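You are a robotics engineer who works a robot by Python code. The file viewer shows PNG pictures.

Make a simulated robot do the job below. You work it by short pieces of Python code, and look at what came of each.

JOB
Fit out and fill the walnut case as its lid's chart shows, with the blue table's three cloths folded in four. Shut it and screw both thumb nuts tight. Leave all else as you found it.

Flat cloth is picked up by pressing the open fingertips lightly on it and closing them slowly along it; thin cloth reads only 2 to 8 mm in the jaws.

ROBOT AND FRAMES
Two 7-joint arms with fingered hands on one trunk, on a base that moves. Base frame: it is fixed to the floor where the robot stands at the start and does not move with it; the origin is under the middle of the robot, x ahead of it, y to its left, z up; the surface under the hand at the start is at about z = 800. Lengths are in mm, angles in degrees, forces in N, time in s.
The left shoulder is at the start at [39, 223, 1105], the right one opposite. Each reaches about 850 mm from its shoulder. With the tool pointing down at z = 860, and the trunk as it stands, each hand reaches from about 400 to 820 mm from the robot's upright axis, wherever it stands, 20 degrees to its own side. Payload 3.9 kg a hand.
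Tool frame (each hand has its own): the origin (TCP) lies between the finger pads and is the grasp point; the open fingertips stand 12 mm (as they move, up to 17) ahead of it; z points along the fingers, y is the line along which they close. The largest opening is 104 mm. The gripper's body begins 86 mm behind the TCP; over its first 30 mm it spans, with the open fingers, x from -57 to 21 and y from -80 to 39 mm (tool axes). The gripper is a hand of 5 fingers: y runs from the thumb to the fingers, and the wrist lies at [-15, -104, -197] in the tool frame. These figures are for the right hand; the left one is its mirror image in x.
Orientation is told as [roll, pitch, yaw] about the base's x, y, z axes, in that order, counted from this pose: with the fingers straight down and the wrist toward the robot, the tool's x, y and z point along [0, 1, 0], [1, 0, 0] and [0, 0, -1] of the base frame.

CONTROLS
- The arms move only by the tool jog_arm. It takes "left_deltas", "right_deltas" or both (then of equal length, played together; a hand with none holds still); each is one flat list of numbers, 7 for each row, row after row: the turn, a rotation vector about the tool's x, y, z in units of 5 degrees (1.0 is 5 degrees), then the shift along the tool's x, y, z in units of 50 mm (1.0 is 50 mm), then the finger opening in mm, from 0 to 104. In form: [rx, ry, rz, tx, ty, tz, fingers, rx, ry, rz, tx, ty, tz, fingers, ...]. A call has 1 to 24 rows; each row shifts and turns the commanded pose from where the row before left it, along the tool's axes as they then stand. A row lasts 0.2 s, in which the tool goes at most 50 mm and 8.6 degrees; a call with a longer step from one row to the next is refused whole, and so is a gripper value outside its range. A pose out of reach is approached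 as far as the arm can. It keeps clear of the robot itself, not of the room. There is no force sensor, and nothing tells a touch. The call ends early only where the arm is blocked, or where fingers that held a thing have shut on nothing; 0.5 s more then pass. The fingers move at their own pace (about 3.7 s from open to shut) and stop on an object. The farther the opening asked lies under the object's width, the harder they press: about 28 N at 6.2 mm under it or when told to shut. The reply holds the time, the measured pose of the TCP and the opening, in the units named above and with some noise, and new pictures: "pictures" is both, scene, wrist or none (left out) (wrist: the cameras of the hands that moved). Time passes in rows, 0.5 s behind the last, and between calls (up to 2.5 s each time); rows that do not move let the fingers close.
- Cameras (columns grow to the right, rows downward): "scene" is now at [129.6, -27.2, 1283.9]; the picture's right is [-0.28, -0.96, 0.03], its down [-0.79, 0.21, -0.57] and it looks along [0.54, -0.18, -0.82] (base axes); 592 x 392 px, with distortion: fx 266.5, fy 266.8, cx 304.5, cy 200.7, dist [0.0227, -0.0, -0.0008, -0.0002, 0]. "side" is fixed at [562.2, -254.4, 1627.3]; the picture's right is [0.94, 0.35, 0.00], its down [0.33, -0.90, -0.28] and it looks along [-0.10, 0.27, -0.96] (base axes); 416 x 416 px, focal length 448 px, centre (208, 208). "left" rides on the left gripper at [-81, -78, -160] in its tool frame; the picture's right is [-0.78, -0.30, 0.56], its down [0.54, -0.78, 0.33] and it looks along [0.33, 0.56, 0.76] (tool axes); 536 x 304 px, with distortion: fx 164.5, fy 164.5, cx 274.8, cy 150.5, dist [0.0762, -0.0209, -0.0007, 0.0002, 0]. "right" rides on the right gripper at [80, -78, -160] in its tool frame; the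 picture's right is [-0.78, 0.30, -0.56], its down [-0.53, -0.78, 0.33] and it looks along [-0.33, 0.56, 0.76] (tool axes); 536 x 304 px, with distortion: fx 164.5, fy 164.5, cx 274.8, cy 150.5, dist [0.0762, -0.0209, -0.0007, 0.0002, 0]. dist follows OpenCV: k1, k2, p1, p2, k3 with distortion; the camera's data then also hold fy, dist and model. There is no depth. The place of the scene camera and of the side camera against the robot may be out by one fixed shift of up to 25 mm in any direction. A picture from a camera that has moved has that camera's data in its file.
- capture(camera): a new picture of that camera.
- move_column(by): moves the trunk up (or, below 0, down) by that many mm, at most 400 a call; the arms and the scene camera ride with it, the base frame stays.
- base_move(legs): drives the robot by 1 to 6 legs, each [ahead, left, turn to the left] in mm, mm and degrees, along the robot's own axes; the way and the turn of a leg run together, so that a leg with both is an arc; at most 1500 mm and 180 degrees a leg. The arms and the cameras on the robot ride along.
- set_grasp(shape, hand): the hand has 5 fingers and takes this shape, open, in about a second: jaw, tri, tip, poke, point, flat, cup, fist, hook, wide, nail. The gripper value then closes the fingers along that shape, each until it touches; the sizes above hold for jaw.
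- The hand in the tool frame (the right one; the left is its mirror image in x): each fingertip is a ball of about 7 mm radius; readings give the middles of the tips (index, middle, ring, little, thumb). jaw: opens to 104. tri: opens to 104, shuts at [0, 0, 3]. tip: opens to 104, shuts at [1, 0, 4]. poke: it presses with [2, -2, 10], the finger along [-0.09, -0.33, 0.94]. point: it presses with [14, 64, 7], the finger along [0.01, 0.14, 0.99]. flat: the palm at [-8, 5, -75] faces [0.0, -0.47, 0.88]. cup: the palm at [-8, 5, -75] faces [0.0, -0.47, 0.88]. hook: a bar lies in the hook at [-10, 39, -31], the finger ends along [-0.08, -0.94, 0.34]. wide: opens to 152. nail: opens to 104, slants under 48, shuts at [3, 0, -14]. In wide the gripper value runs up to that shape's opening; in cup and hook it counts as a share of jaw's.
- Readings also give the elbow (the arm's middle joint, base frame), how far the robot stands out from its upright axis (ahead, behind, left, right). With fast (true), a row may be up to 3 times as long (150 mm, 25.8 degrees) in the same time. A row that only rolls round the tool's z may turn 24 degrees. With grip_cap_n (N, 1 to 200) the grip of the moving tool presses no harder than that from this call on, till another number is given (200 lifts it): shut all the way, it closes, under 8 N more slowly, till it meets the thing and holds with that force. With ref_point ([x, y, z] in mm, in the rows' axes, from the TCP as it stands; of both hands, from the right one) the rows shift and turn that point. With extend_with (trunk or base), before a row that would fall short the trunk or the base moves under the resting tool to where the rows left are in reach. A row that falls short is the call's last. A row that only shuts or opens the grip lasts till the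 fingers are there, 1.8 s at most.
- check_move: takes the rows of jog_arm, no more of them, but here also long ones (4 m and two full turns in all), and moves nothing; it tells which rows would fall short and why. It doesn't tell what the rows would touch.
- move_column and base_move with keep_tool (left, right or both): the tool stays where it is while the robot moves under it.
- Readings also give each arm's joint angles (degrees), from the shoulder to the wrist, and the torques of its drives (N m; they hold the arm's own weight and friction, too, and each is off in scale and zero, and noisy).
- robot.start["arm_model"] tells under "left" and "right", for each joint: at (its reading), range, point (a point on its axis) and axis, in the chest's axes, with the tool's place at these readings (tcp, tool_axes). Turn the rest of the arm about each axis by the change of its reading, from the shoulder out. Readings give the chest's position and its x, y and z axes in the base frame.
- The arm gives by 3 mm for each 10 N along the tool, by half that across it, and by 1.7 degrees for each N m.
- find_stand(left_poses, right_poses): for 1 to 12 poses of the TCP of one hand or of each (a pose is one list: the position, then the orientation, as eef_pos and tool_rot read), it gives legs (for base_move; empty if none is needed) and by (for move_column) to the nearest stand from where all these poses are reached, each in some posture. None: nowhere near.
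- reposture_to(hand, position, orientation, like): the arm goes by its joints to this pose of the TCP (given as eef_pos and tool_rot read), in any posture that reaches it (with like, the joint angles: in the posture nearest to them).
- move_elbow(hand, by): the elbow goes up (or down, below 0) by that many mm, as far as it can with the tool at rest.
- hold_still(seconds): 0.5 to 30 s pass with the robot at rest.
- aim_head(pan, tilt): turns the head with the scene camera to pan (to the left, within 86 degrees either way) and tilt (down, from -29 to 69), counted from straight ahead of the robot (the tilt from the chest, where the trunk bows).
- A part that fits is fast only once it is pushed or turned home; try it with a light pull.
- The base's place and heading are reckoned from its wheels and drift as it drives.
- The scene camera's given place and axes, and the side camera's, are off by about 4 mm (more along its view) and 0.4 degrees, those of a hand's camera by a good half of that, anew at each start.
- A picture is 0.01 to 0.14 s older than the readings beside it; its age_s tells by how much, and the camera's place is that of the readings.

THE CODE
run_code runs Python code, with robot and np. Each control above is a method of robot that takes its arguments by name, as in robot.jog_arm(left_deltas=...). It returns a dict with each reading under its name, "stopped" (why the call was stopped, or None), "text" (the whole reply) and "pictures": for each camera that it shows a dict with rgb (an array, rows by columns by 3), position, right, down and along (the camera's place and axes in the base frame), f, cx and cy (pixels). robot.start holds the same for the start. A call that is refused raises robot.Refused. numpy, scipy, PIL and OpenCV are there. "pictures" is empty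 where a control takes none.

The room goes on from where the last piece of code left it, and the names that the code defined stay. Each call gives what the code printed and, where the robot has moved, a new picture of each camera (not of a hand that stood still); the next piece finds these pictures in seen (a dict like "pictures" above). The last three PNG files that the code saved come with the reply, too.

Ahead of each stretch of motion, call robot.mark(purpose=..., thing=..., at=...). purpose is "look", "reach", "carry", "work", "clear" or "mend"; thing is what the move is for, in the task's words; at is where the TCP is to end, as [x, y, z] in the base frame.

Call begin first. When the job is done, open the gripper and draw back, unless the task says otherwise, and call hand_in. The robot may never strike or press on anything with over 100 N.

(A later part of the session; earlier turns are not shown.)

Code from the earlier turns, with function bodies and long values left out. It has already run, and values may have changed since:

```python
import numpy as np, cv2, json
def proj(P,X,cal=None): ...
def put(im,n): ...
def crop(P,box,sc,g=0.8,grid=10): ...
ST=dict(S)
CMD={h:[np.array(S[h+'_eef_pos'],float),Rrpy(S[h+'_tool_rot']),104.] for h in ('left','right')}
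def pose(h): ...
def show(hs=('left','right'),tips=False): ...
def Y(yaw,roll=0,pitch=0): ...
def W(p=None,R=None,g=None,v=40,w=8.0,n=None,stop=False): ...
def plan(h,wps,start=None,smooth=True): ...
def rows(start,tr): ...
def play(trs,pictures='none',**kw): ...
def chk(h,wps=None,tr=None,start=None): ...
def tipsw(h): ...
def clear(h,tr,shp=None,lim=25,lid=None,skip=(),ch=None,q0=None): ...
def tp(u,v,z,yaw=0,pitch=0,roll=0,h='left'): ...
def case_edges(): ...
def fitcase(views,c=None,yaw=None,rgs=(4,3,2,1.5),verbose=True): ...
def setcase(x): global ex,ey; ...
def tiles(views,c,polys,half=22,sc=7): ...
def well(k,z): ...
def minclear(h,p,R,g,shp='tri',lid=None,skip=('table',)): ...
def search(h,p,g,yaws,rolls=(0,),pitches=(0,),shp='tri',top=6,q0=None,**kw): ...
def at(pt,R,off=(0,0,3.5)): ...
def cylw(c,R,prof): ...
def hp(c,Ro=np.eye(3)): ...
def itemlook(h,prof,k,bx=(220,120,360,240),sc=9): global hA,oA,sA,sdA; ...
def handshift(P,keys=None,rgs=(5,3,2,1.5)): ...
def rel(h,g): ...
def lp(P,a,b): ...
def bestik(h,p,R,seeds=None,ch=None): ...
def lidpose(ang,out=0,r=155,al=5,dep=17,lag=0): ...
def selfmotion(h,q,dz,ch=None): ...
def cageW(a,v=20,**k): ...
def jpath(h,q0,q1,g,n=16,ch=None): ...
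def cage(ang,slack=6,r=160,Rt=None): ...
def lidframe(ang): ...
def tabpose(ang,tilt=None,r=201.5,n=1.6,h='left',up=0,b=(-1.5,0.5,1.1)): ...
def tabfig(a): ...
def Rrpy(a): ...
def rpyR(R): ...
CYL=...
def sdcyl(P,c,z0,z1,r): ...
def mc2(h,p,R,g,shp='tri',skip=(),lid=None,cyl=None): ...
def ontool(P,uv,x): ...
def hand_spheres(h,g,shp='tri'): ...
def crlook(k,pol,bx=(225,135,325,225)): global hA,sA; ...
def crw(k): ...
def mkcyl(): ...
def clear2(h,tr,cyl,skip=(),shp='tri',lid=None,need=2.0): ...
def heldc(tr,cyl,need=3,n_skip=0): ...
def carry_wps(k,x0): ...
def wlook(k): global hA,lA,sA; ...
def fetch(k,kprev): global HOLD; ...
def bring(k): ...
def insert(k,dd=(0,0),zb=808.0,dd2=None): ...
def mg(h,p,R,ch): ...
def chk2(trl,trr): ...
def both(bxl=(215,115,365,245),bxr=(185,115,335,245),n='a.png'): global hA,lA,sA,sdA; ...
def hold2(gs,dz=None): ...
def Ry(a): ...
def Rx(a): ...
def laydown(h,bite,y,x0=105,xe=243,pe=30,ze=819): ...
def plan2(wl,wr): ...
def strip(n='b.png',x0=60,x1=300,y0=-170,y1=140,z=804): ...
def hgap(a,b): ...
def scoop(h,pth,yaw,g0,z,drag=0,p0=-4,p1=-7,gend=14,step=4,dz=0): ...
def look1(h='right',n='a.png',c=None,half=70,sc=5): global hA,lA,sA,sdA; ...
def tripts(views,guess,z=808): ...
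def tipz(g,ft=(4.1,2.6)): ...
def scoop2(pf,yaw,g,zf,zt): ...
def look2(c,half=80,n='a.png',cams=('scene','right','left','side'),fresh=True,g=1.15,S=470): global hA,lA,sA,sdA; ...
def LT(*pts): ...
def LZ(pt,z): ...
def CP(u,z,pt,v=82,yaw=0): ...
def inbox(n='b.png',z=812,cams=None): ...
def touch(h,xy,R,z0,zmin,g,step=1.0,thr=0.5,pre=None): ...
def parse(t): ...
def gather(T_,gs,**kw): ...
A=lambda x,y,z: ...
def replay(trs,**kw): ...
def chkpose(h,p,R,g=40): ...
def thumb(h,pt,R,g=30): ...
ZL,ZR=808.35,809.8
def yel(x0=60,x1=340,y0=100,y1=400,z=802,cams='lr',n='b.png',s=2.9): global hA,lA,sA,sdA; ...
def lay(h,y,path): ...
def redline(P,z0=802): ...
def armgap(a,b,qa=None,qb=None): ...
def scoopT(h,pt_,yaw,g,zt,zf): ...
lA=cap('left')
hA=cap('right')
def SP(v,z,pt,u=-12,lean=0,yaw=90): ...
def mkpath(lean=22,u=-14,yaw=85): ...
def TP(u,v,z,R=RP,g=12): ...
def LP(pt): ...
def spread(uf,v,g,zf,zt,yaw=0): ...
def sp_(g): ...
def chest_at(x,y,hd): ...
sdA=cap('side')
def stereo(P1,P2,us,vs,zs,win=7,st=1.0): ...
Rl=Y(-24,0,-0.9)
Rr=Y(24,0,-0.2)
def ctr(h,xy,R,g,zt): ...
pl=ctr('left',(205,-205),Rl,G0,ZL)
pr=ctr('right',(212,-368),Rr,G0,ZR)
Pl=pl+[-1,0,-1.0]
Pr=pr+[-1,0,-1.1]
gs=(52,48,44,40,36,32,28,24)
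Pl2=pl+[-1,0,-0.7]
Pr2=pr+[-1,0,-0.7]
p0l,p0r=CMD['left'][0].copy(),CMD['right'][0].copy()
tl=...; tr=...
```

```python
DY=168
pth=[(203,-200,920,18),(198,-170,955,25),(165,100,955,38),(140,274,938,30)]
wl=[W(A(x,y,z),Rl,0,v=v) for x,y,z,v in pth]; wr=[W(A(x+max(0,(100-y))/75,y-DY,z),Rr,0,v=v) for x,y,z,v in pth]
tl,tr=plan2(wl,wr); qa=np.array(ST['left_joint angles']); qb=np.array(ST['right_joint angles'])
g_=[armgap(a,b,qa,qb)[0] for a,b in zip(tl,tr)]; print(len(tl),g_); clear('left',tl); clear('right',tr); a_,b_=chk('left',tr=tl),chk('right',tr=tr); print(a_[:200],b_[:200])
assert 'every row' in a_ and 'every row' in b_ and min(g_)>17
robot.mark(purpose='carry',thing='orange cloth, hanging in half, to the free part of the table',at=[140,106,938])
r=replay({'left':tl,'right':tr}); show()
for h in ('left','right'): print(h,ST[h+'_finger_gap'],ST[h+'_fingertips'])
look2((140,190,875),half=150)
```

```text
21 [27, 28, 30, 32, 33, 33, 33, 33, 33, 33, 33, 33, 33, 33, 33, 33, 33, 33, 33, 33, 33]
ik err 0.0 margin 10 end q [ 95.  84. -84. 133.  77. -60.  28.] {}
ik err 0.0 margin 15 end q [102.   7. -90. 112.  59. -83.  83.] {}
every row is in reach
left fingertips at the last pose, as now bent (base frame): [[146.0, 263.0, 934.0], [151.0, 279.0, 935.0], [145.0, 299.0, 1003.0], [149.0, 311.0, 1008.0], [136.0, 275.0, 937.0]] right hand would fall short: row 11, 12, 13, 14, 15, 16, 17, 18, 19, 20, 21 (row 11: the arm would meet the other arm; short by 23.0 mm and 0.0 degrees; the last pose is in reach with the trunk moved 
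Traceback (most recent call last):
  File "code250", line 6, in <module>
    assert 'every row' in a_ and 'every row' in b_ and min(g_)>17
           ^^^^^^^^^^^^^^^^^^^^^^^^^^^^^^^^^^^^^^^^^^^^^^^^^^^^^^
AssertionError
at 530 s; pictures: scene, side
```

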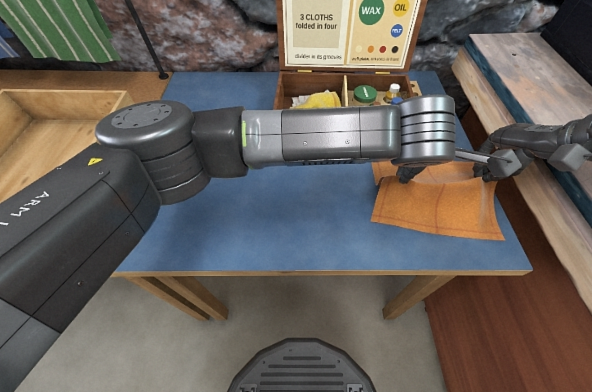

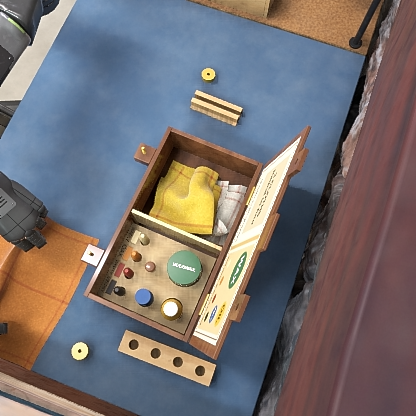

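```python
def chk2(tl,tr):
    n=max(len(tl),len(tr)); tl=list(tl)+[tl[-1]]*(n-len(tl)); tr=list(tr)+[tr[-1]]*(n-len(tr))
    idx=np.unique(np.round(np.linspace(0,n-1,min(n,24))).astype(int))
    f=lambda h,t:[float(x) for row in rows(CMD[h],[t[i] for i in idx]) for x in row]
    return robot.check_move(left_deltas=f('left',tl),right_deltas=f('right',tr))['text']
pth=[(203,-200,920,0,18),(198,-170,955,0,25),(172,100,955,4,38),(148,274,938,8,30)]
wl=[W(A(x,y,z),Ry(pt)@Rl,0,v=v) for x,y,z,pt,v in pth]; wr=[W(A(x+max(0,(100-y))/75,y-DY,z),Ry(pt)@Rr,0,v=v) for x,y,z,pt,v in pth]
tl,tr=plan2(wl,wr)
g_=[armgap(a,b,qa,qb)[0] for a,b in zip(tl,tr)]; print(len(tl),min(g_)); clear('left',tl); clear('right',tr); a_=chk2(tl,tr); print(a_[:300])
assert 'every row' in a_ and min(g_)>17
robot.mark(purpose='carry',thing='orange cloth, hanging in half, to the free part of the table',at=[148,106,938])
r=replay({'left':tl,'right':tr}); show()
for h in ('left','right'): print(h,ST[h+'_finger_gap'],ST[h+'_fingertips'])
look2((148,190,875),half=150)
```

```text
21 27
ik err 0.0 margin 15 end q [ 95.  79. -81. 125.  85. -67.  25.] {}
ik err 0.0 margin 19 end q [ 99.   8. -87. 105.  67. -82.  76.] {}
every row is in reach
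left fingertips at the last pose, as now bent (base frame): [[154.0, 263.0, 934.0], [159.0, 279.0, 934.0], [162.0, 299.0, 1002.0], [167.0, 311.0, 1006.0], [144.0, 275.0, 938.0]]
right fingertips at the last pose, as now bent (base frame): [[151.0, 117.0, 933.0], [159.0, 101.0, 
left t 535.7 [148.5, 274.1, 936.9] [-3.1, 6.4, -24.2] gap 9.1 | cmd [148. 274. 938.] [ -3.3   6.4 -24.2] 0.0 | q [85.4, 77.8, -70.3, 125.9, 83.5, -70.0, 26.2] elbow [-131.0, 538.0, 1096.0]
right t 535.7 [147.7, 106.1, 937.3] [3.0, 7.0, 24.2] gap 5.0 | cmd [148. 106. 938.] [ 3.3  7.1 24.2] 0.0 | q [94.5, 8.0, -81.5, 106.3, 63.1, -86.9, 73.8] elbow [107.0, -251.0, 1102.0]
left 9.1 [[-8.1, 9.6, 3.6], [9.1, 8.6, 2.4], [25.0, -4.8, -66.1], [35.8, -6.1, -70.7], [-1.3, -3.6, -0.2]]
right 5.0 [[8.2, 8.1, 3.8], [-8.9, 9.0, 2.6], [-25.4, -4.5, -65.7], [-36.3, -6.2, -70.2], [0.9, -4.6, 1.2]]
at 536 s; pictures: scene, right, left, side, a.png
```

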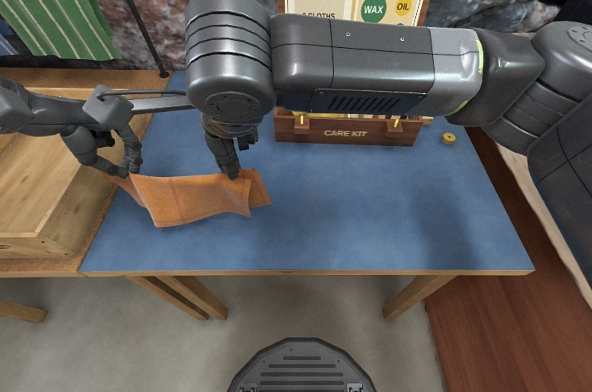

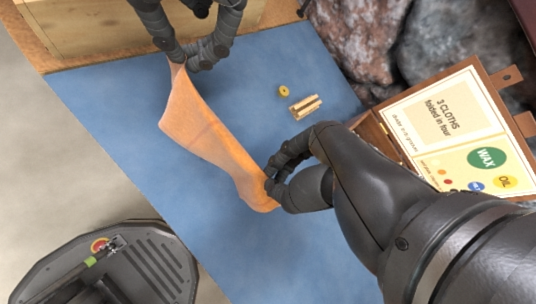

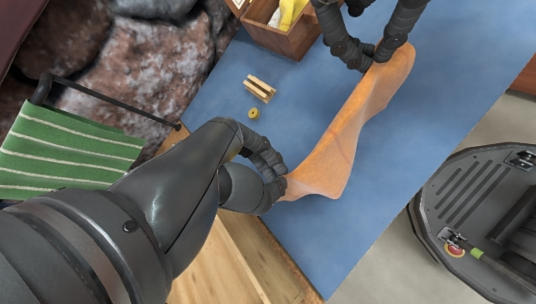

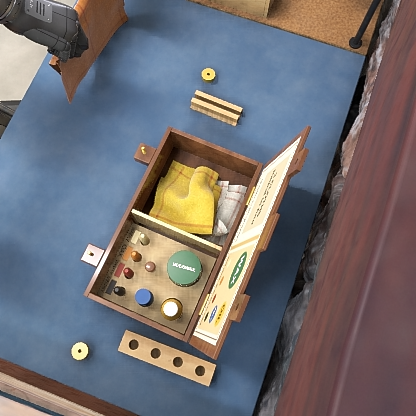

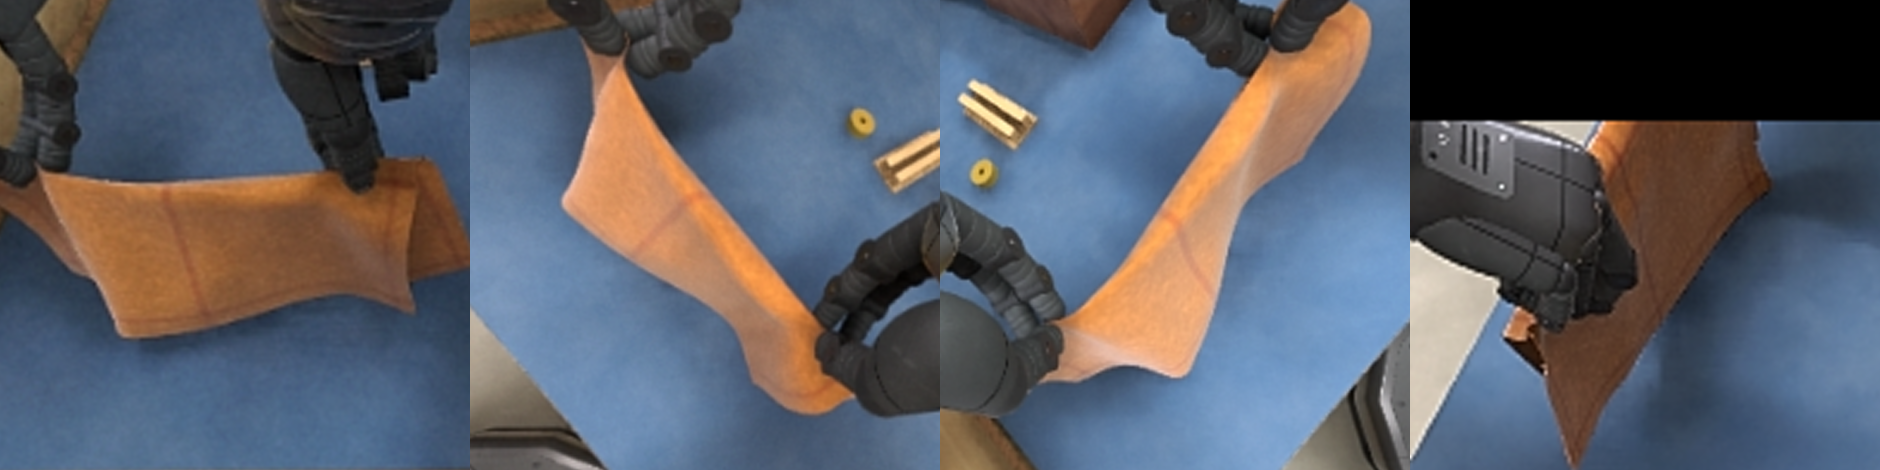

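```python
pth=[(156,922,10,12),(180,895,14,14),(218,861,20,14),(256,836,25,12),(282,823,27,9)]
wl=[W(A(x,275,z),Ry(pt)@Rl,0,v=v) for x,z,pt,v in pth]; wr=[W(A(x,105,z+0.5),Ry(pt)@Rr,0,v=v) for x,z,pt,v in pth]
tl,tr=plan2(wl,wr); qa=np.array(ST['left_joint angles']); qb=np.array(ST['right_joint angles'])
g_=[armgap(a,b,qa,qb)[0] for a,b in zip(tl,tr)]; print(len(tl),min(g_)); clear('left',tl); clear('right',tr); a_=chk2(tl,tr); print(a_[:300])
assert 'every row' in a_ and min(g_)>17; clear2('right',tr,CYL,need=8); clear2('left',tl,CYL,need=8)
robot.mark(purpose='work',thing='orange cloth: lay it down folded in half',at=[282,105,823])
r=replay({'left':tl,'right':tr})
for h in ('left','right'): print(h,ST[h+'_finger_gap'],ST[h+'_fingertips'])
yel(100,330,30,350,803,'lrs',n='b.png',s=1.95); look2((220,190,805),half=150,fresh=False)
```

```text
17 33
ik err 0.0 margin 19 end q [ 81.  47. -77.  75.  89. -75.   5.] {'table': (8.2, 'finger', 16)}
ik err 0.0 margin 21 end q [ 87.  -2. -88.  53.  84. -71.  34.] {'table': (8.7, 'finger', 16), 'front': (5.3, 'curled', 16), 'lwall': (5.3, 'curled', 16)}
every row is in reach
left fingertips at the last pose, as now bent (base frame): [[286.0, 263.0, 817.0], [291.0, 280.0, 816.0], [317.0, 300.0, 879.0], [322.0, 312.0, 882.0], [279.0, 276.0, 824.0]]
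right fingertips at the last pose, as now bent (base frame): [[283.0, 116.0, 818.0], [291.0, 100.0, 81
{'front': (5.3, 'curled', 16.5), 'lwall': (5.3, 'curled', 16.5)}
Traceback (most recent call last):
  File "code252", line 5, in <module>
    assert 'every row' in a_ and min(g_)>17; clear2('right',tr,CYL,need=8); clear2('left',tl,CYL,need=8)
                                             ~~~~~~^^^^^^^^^^^^^^^^^^^^^^^
  File "code99", line 13, in clear2
    print(best); assert all(v[0]>=need for v in best.values()),'too close'
                        ~~~^^^^^^^^^^^^^^^^^^^^^^^^^^^^^^^^^^^
AssertionError: too close
at 536 s; pictures: scene, side
```

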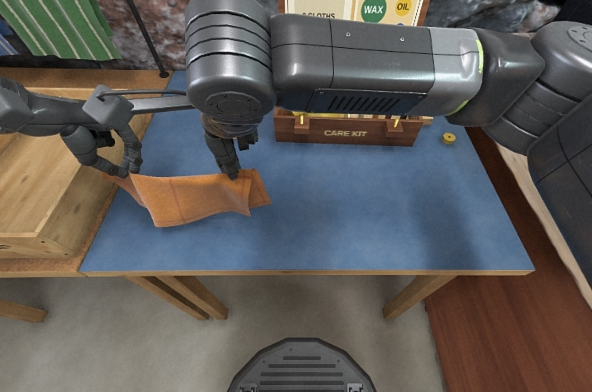

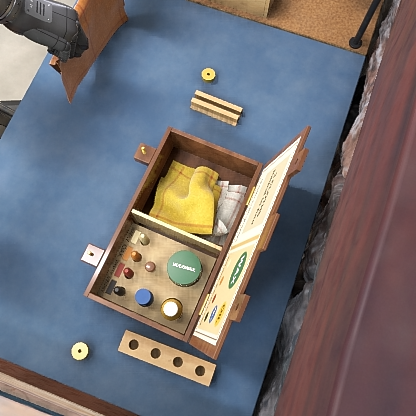

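```python
pth=[(146,933,8,14),(151,921,10,12),(174,895,14,14),(212,861,20,14),(250,836,25,12),(276,823,27,9)]
wl=[W(A(x,297,z),Ry(pt)@Rl,0,v=v) for x,z,pt,v in pth]; wr=[W(A(x,127,z+0.5),Ry(pt)@Rr,0,v=v) for x,z,pt,v in pth]
tl,tr=plan2(wl,wr)
g_=[armgap(a,b,qa,qb)[0] for a,b in zip(tl,tr)]; print(len(tl),min(g_)); clear('left',tl); clear('right',tr); a_=chk2(tl,tr); print(a_[:100])
assert 'every row' in a_ and min(g_)>17; clear2('right',tr+[(tr[-1][0]+[23,0,0],tr[-1][1],26)],CYL,need=8); clear2('left',tl+[(tl[-1][0]+[23,0,0],tl[-1][1],26)],CYL,need=8)
robot.mark(purpose='work',thing='orange cloth: lay it down folded in half',at=[276,127,823])
r=replay({'left':tl,'right':tr})
for h in ('left','right'): print(h,ST[h+'_finger_gap'],ST[h+'_fingertips'])
yel(100,330,50,370,803,'lrs',n='b.png',s=1.95); look2((220,210,805),half=150,fresh=False)
```

```text
18 33
ik err 0.0 margin 18 end q [ 81.  50. -77.  76.  90. -75.   3.] {'table': (8.2, 'finger', 17)}
ik err 0.0 margin 17 end q [ 88.  -6. -89.  50.  85. -70.  35.] {'table': (8.7, 'finger', 17)}
every row is in reach
left fingertips at the last pose, as now bent (base frame): [[280.0, 285.0, 81
{}
{}
left 9.1 [[-8.1, 9.6, 3.6], [9.1, 8.6, 2.4], [25.0, -4.8, -66.1], [35.8, -6.1, -70.7], [-1.3, -3.6, -0.2]]
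right 4.1 [[8.2, 8.1, 3.8], [-8.4, 8.9, 3.8], [-25.4, -4.5, -65.7], [-36.3, -6.2, -70.2], [0.9, -4.6, 1.2]]
at 541 s; pictures: scene, right, left, side, b.png, a.png
```

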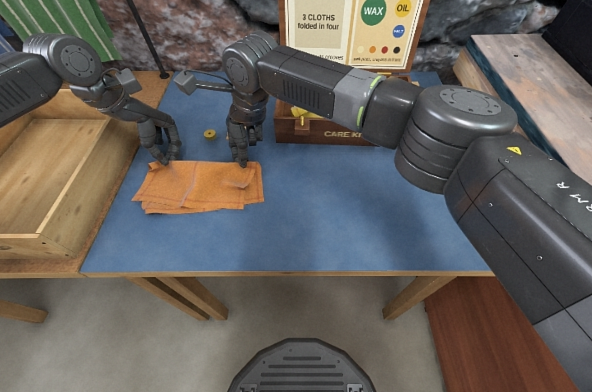

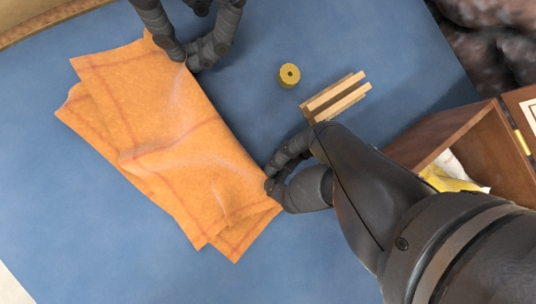

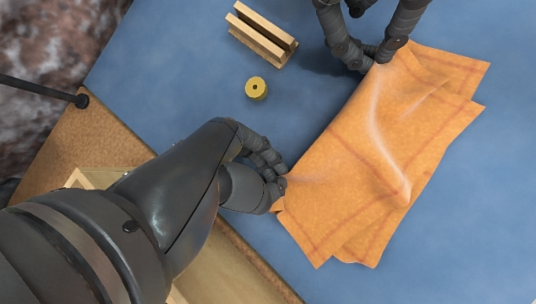

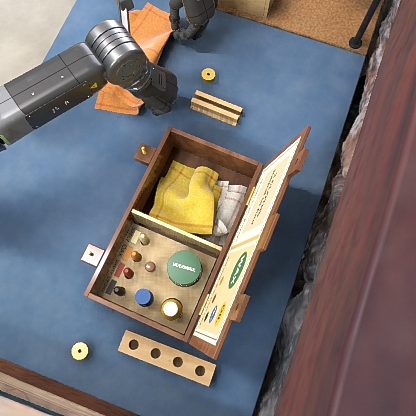

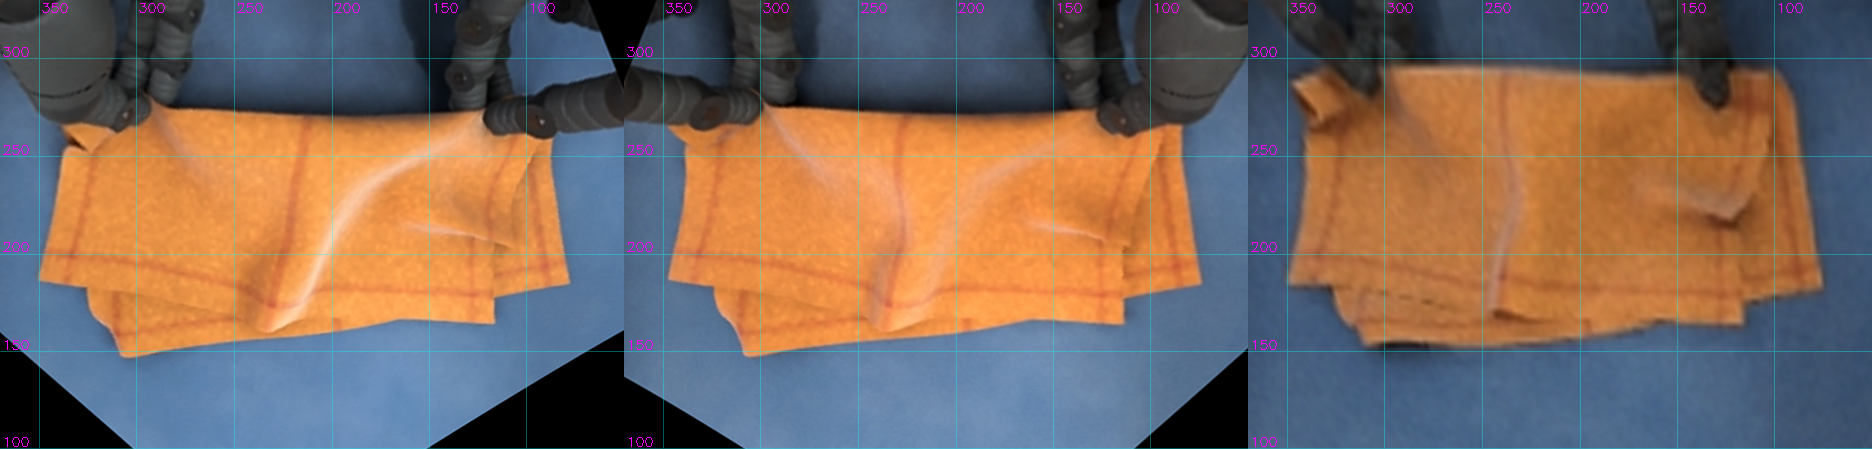

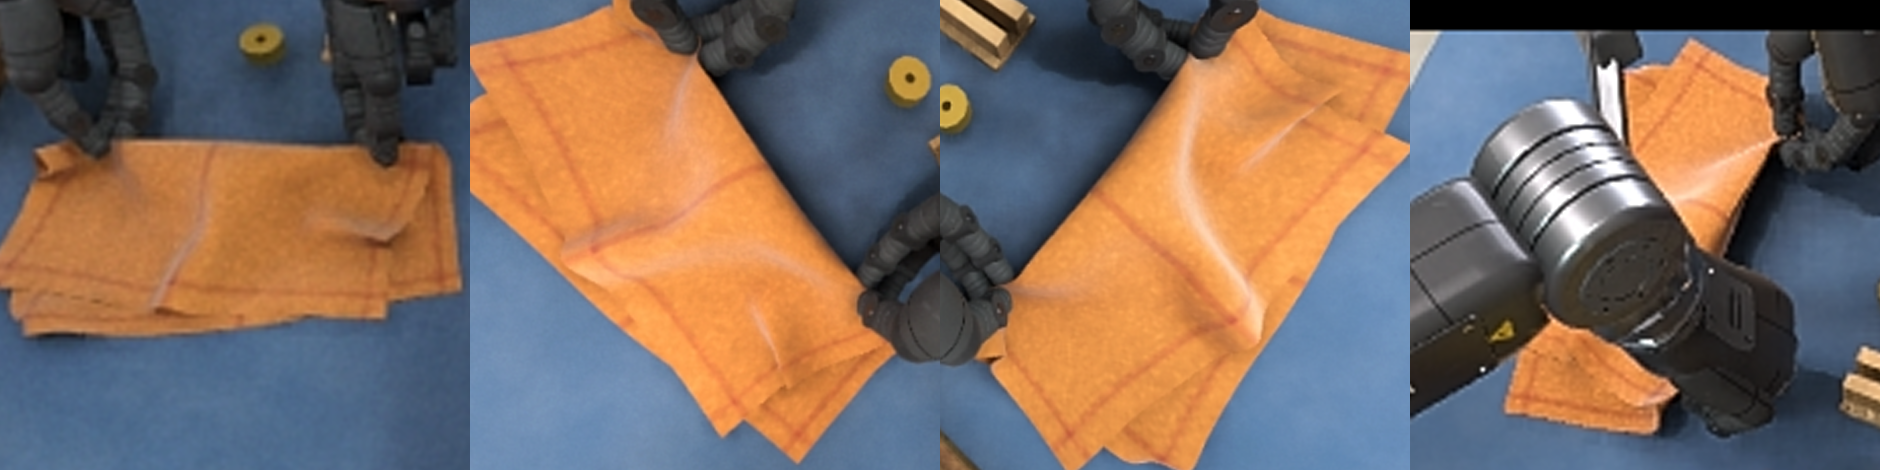

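```python
rel=lambda h:[(CMD[h][0]+[dx,0,dz],CMD[h][1],float(g)) for dx,dz,g in ((1,0,6),(4,0,12),(9,0,17),(14,1,21),(19,3,24),(23,7,26))]
t1l,t1r=rel('left'),rel('right')
Rl=Y(-18,0,-12); Rr=Y(18,0,-12)
pl=thumb('left',(201,328,ZL+1.15),Rl,30); pr=thumb('right',(179,131,ZR+1.15),Rr,30)
def plan2s(wl,wr,sl,sr):
    a0,b0=sl[0],sr[0]
    for a,b in zip(wl,wr):
        n=max(np.linalg.norm(a['p']-a0)/a['v'],np.linalg.norm(b['p']-b0)/b['v'],a['n'] or 0,b['n'] or 0,1.0); a['n']=b['n']=n; a['w']=b['w']=1e3; a0,b0=a['p'],b['p']
    return plan('left',wl,start=sl),plan('right',wr,start=sr)
t2l,t2r=plan2s([W(t1l[-1][0]+[0,0,30],t1l[-1][1],28,v=14),W(pl+[8,-3,36],Rl,30,v=18,n=5.5),W(pl+[0,0,12],Rl,30,v=12)],[W(t1r[-1][0]+[0,0,30],t1r[-1][1],28,v=14),W(pr+[10,0,36],Rr,30,v=18,n=5.5),W(pr+[0,0,12],Rr,30,v=12)],t1l[-1],t1r[-1])
tl,tr=t1l+t2l,t1r+t2r; qa=np.array(ST['left_joint angles']); qb=np.array(ST['right_joint angles'])
g_=[armgap(a,b,qa,qb)[0] for a,b in zip(tl,tr)]; print(len(tl),min(g_)); clear('left',tl); clear('right',tr); a_=chk2(tl,tr); print(a_[:100])
assert 'every row' in a_ and min(g_)>17; clear2('right',tr,CYL,need=8); clear2('left',tl,CYL,need=8)
robot.mark(purpose='clear',thing='orange cloth: let go of the crease',at=[float(x) for x in t1r[-1][0].round()])
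r=replay({'left':t1l,'right':t1r})
robot.mark(purpose='reach',thing='orange cloth: corners of the top layer',at=[float(x) for x in pr.round()])
r=replay({'left':t2l,'right':t2r})
for h in ('left','right'): print(h,tipsw(h)[[0,1,4]].round(1).tolist())
yel(100,330,50,370,803,'lr',n='b.png',s=2.8); look2((220,210,805),half=150,fresh=False)
```

```text
18 35
ik err 0.0 margin 26 end q [ 67.  81. -79. 118.  49. -33.  38.] {'table': (4.8, 'finger', 2)}
ik err 0.0 margin 13 end q [ 85.   3. -99. 102.  28. -79.  91.] {'table': (5.2, 'finger', 2), 'front': (22.2, 'palm', 3), 'lwall': (22.2, 'palm', 3), 'drack': (21.3, 'finger', 5)}
every row is in reach
left fingertips at the last pose, as now bent (base frame): [[230.0, 310.0, 82
{}
{}
left [[240.6, 305.2, 828.3], [245.3, 321.8, 829.2], [201.5, 328.8, 820.2]]
right [[217.9, 152.8, 830.5], [222.7, 136.5, 831.1], [178.9, 131.4, 822.8]]
at 545 s; pictures: scene, right, left, side, b.png, a.png
```

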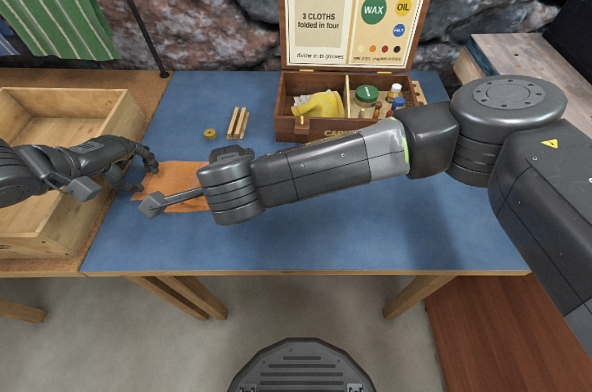

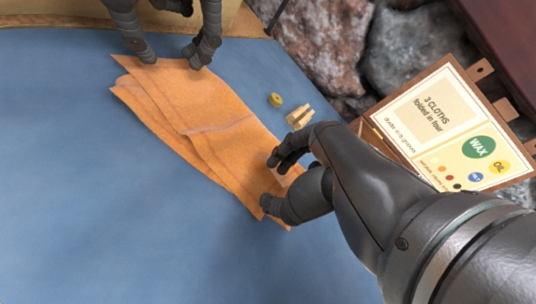

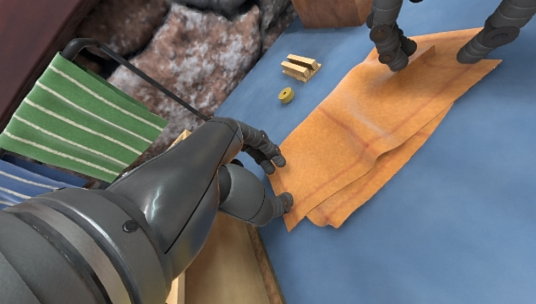

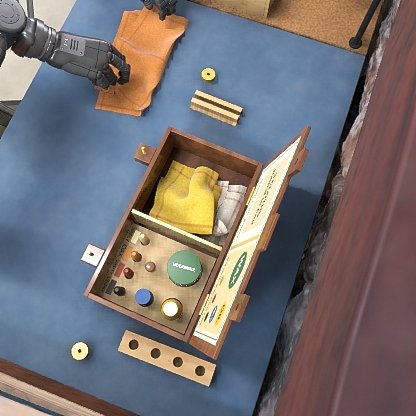

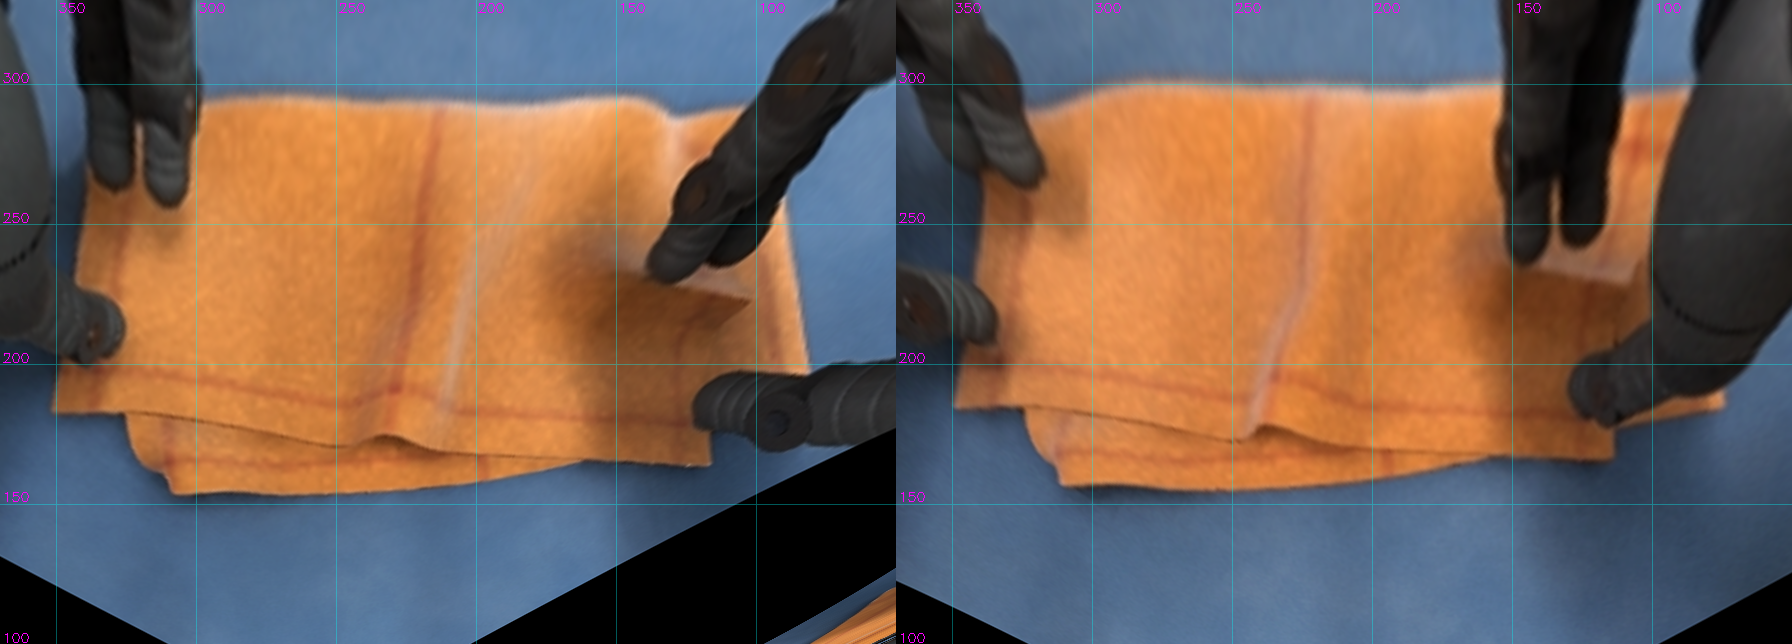

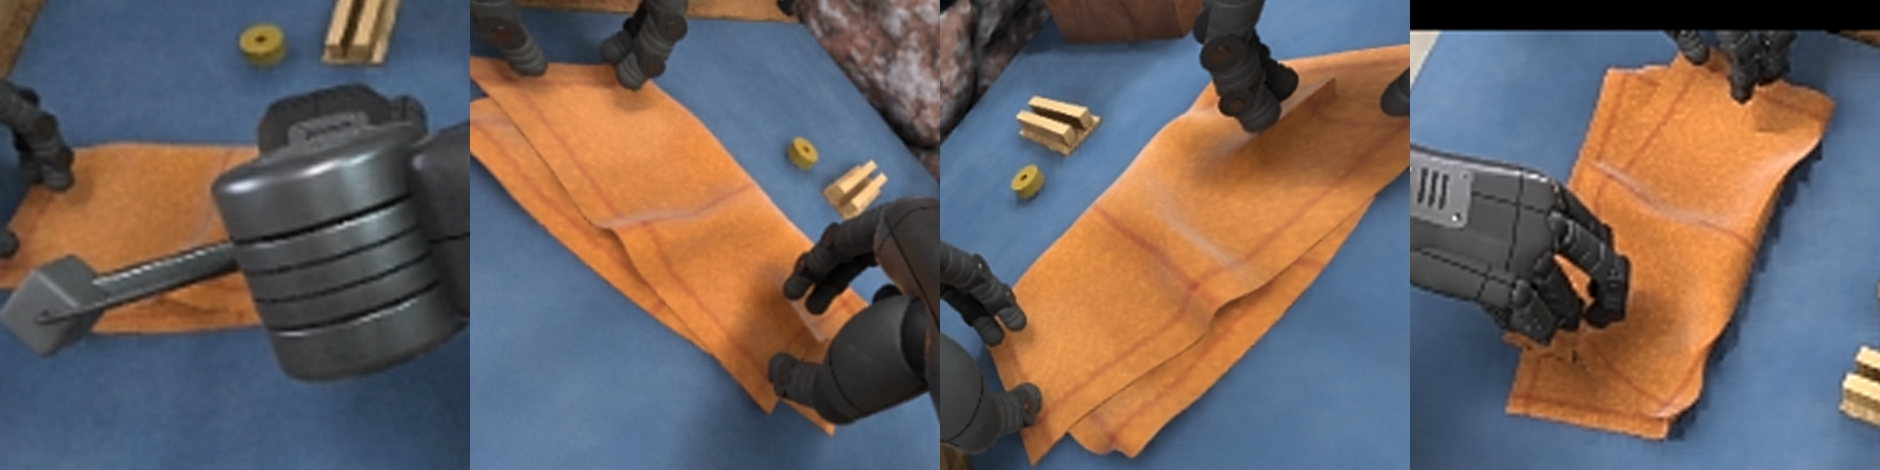

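```python
pl=thumb('left',(198,331,ZL+0.6),Rl,30); pr=thumb('right',(200,94,ZR),Rr,30)
robot.mark(purpose='work',thing='orange cloth: draw the corners even',at=[float(x) for x in (pr+[-27,12,0]).round()])
tl,tr=plan2([W(pl+[0,0,9],Rl,30,v=14),W(pl+[0,0,2],Rl,30,v=5),W(pl+[0,0,-1.3],Rl,30,v=3,stop=True)],[W(pr+[0,0,10],Rr,30,v=14),W(pr+[0,0,2],Rr,30,v=5),W(pr+[0,0,-1.5],Rr,30,v=3,stop=True)])
assert 'every row' in chk2(tl,tr); r=play({'left':tl,'right':tr})
for h in ('left','right'): print(h,pose(h)[0]-CMD[h][0],tipsw(h)[[0,1,4]].round(1).tolist())
tl,tr=plan2([W(pl+[-30,-16,-0.8],Rl,30,v=6)],[W(pr+[-27,10,-1.5],Rr,30,v=6)]); assert 'every row' in chk2(tl,tr); r=play({'left':tl,'right':tr})
for h in ('left','right'): print(h,pose(h)[0]-CMD[h][0],tipsw(h)[[0,1,4]].round(1).tolist())
yel(100,330,50,370,803,'lr',n='b.png',s=2.8); look2((220,210,805),half=150,fresh=False)
```

```text
left [ 0.  -0.5  0.9] [[237.5, 307.8, 816.2], [242.2, 324.4, 817.1], [199.5, 330.9, 809.4]]
right [-1.2  0.3  1.6] [[238.6, 116.0, 818.1], [243.4, 99.7, 818.7], [199.7, 93.5, 810.0]]
left [ 1.6 -0.1  1.5] [[209.1, 292.2, 817.3], [213.8, 308.8, 818.3], [169.1, 314.7, 810.8]]
right [ 1.1 -0.7  2. ] [[213.9, 124.9, 818.5], [218.7, 108.6, 819.1], [173.8, 104.0, 810.1]]
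at 549 s; pictures: scene, right, left, side, b.png, a.png
```

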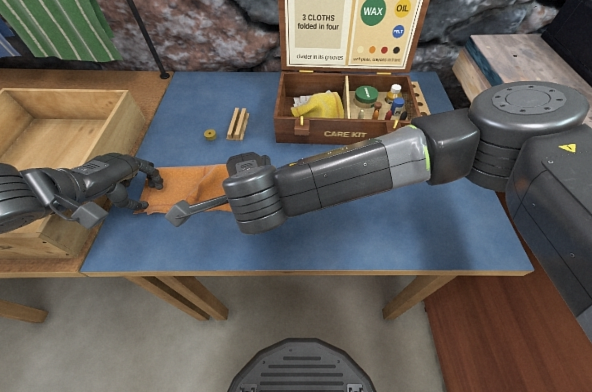

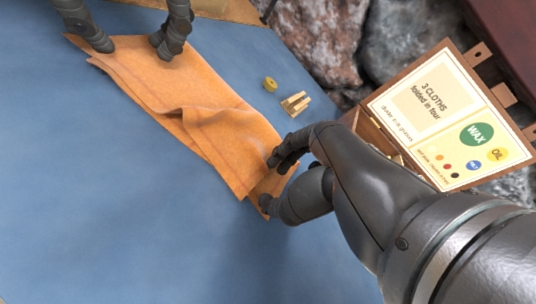

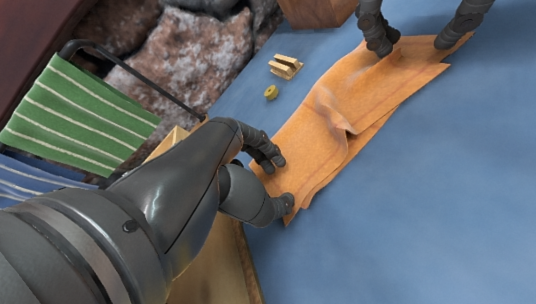

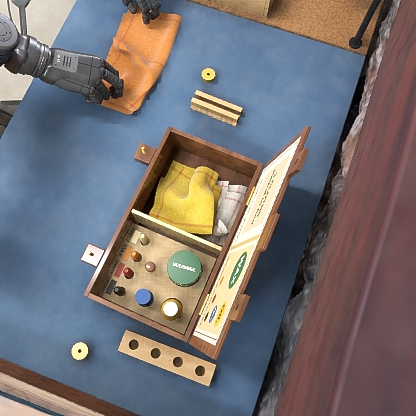

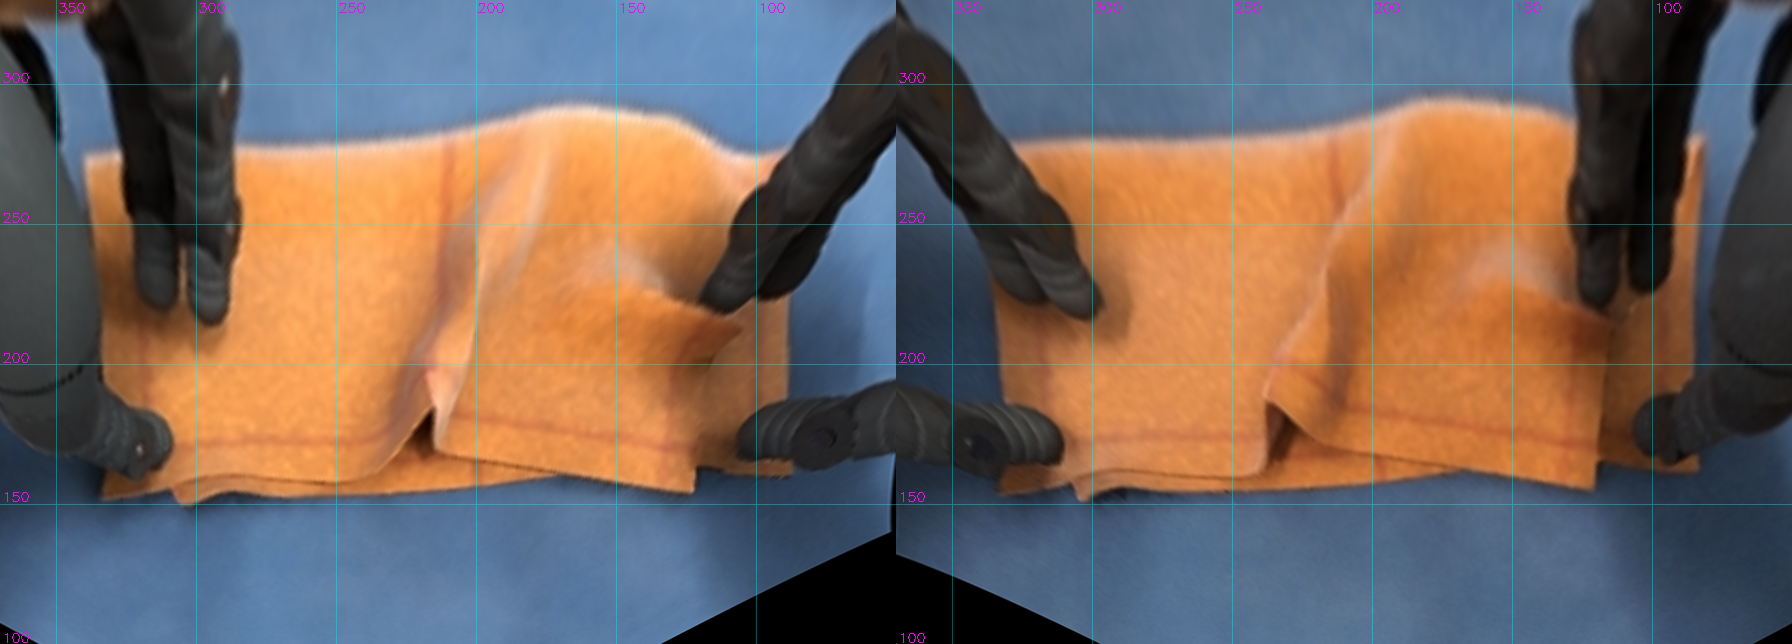

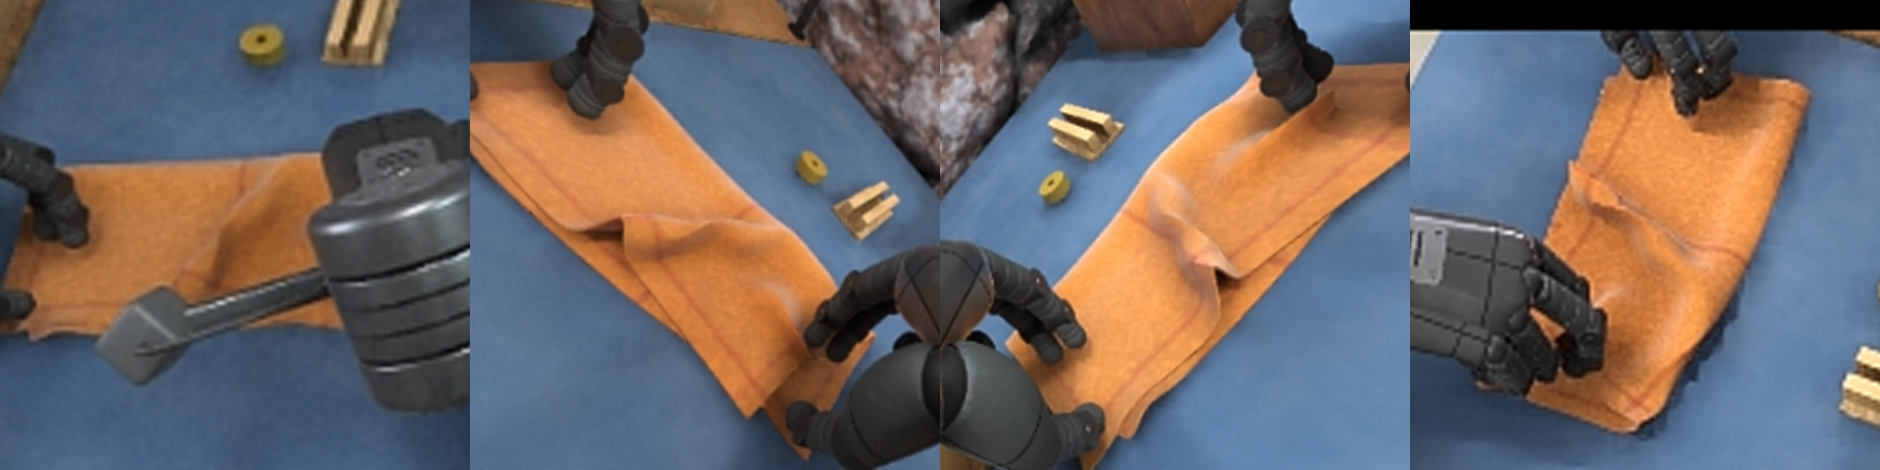

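```python
p0=CMD['right'][0].copy(); pr=thumb('right',(167,134,ZR+1.15),Rr,30)
t1=plan('right',[W(p0+[0,0,9],Rr,30,v=6),W(pr+[0,0,8],Rr,30,v=14),W(pr+[0,0,2],Rr,30,v=5),W(pr+[0,0,-1.2],Rr,30,v=3,stop=True)])
t2=plan('right',[W(pr+[-1,-37,-1.2],Rr,30,v=6)],start=t1[-1])
qa=np.array(ST['left_joint angles']); qb=np.array(ST['right_joint angles'])
g_=min(armgap(CMD['left'],t,qa,qb)[0] for t in t1+t2); print(g_); assert 'every row' in chk('right',tr=t1+t2) and g_>15
robot.mark(purpose='work',thing='orange cloth: draw the top layer flat',at=[float(x) for x in t2[-1][0].round()])
r=play({'right':t1}); print(pose('right')[0]-CMD['right'][0]); r=play({'right':t2}); print(pose('right')[0]-CMD['right'][0],tipsw('right')[[0,1,4]].round(1).tolist())
yel(100,330,50,370,803,'lr',n='b.png',s=2.8); look2((220,210,805),half=150,fresh=False)
```

```text
29
[-1.7 -0.2  1.1]
[-1.3  1.8  1.4] [[203.8, 120.3, 819.4], [209.3, 104.2, 819.9], [164.9, 98.1, 810.5]]
at 553 s; pictures: scene, right, side, b.png, a.png
```

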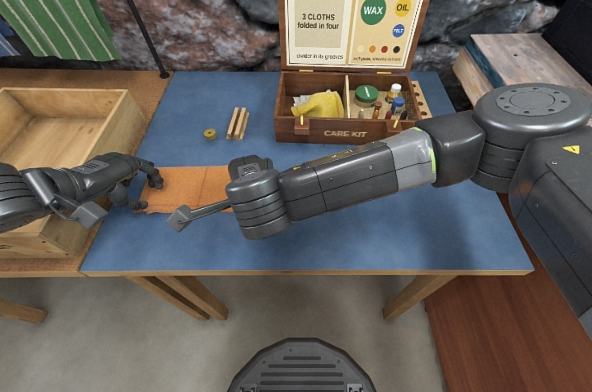

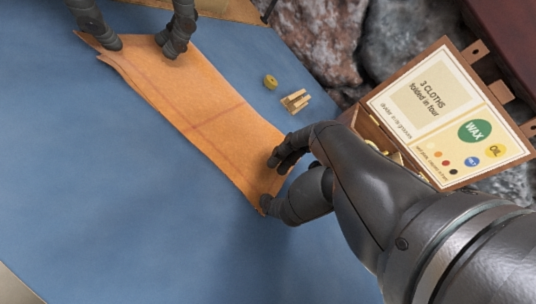

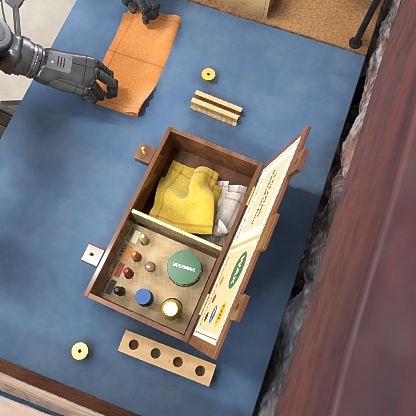

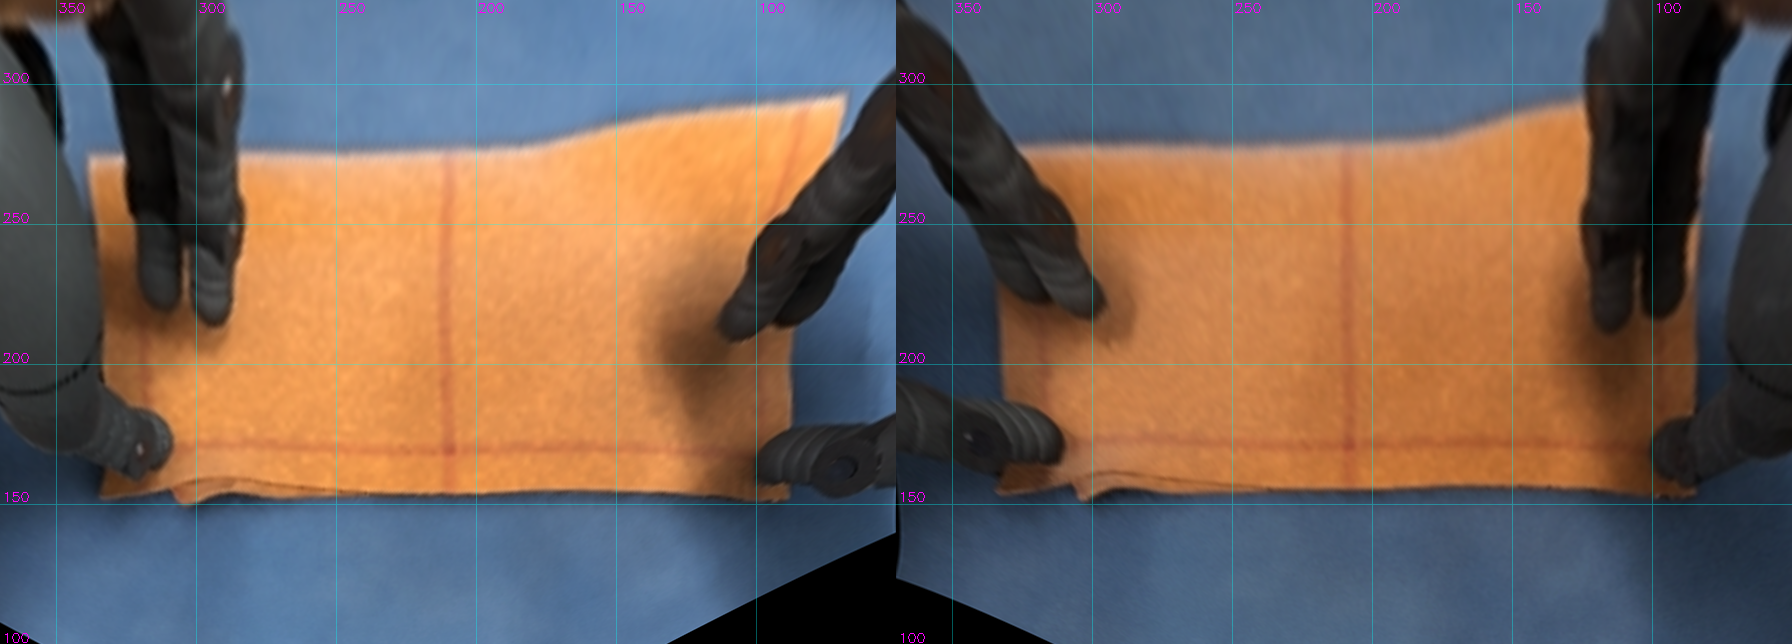

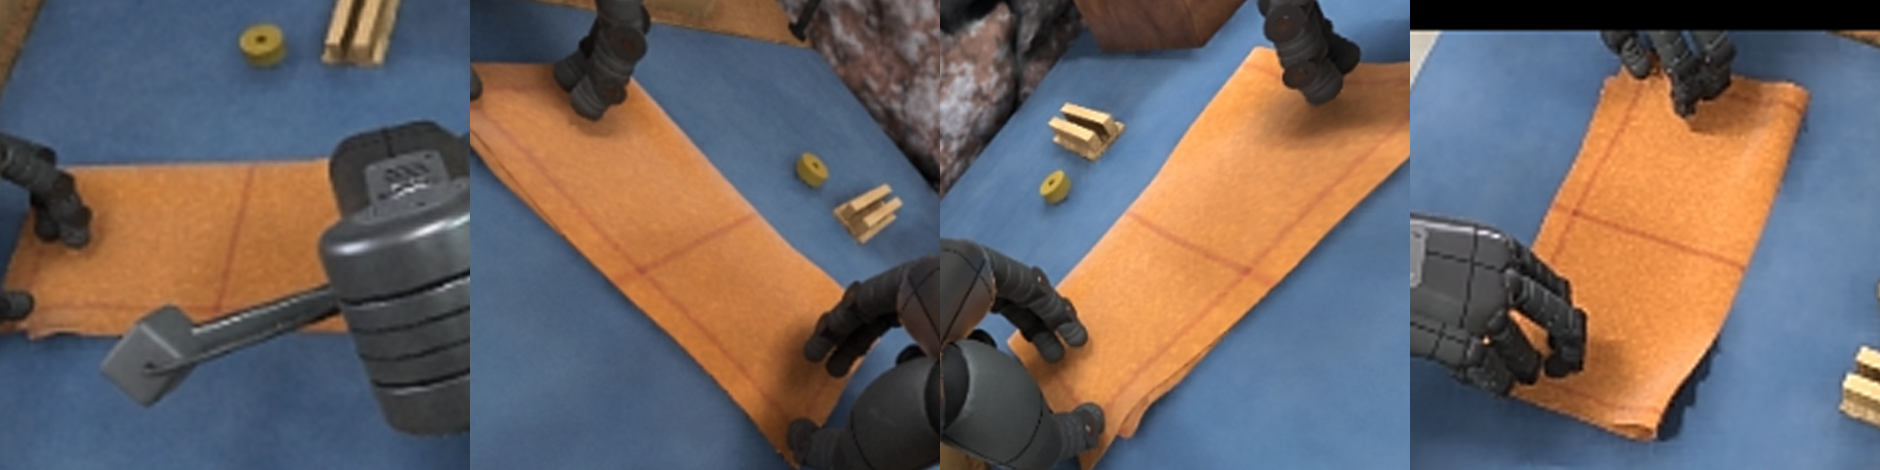

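```python
def redline(P,y0,y1,x0,x1,z0=802):
    out=[]
    for x in np.arange(x0,x1,4.):
        ys=np.arange(y0,y1,0.25); pts=np.stack([x+0*ys,ys,z0+0*ys],1); uv=(proj(P,pts)-0.5).astype(np.float32)
        c=cv2.remap(P['rgb'],uv[None,:,0],uv[None,:,1],cv2.INTER_CUBIC)[0].astype(float)
        s=c[:,0]/(c[:,1]+1); s=s-np.median(s); w=np.clip(s-0.5*s.max(),0,None)
        out.append((x,(w*ys).sum()/w.sum(),s.max()))
    return np.array(out)
a=redline(lA,195,225,200,284); b=redline(hA,195,225,200,284); pa=np.array(lA['position']); pb=np.array(hA['position'])
for (x,ya,sa),(_,yb,sb) in zip(a,b):
    ka=(ya-pa[1])/(pa[2]-802); kb=(yb-pb[1])/(pb[2]-802); hh=(ya-yb)/(ka-kb); print(x,round(ya,1),round(yb,1),'h',round(hh,1),round(sa,2),round(sb,2))
print(LZ((1745,268),805))
put(crop(sdA,(90,5,200,125),7,1.1),'a.png')
```

```text
200.0 210.4 208.6 h -2.3 0.1 0.13
204.0 210.4 209.0 h -1.9 0.1 0.1
208.0 210.7 209.2 h -2.0 0.11 0.08
212.0 211.0 209.3 h -2.2 0.13 0.09
216.0 211.0 209.3 h -2.3 0.09 0.11
220.0 211.1 209.7 h -1.9 0.1 0.08
224.0 211.3 209.5 h -2.3 0.08 0.09
228.0 210.9 209.5 h -1.9 0.09 0.11
232.0 211.0 209.5 h -2.1 0.08 0.1
236.0 211.0 209.5 h -1.9 0.1 0.1
240.0 210.9 209.2 h -2.3 0.09 0.11
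244.0 210.8 209.0 h -2.5 0.11 0.1
248.0 210.4 209.4 h -1.3 0.12 0.09
252.0 210.4 209.2 h -1.5 0.11 0.13
256.0 210.3 209.8 h -0.6 0.12 0.12
260.0 209.6 209.6 h 0.1 0.11 0.12
264.0 209.5 209.7 h 0.2 0.09 0.12
268.0 209.5 209.2 h -0.4 0.08 0.09
272.0 209.4 209.3 h -0.0 0.06 0.08
276.0 208.4 209.4 h 1.3 0.04 0.04
280.0 203.8 200.0 h -5.1 0.03 0.02
[284.2 209.7 805. ]
at 553 s; pictures: a.png
```

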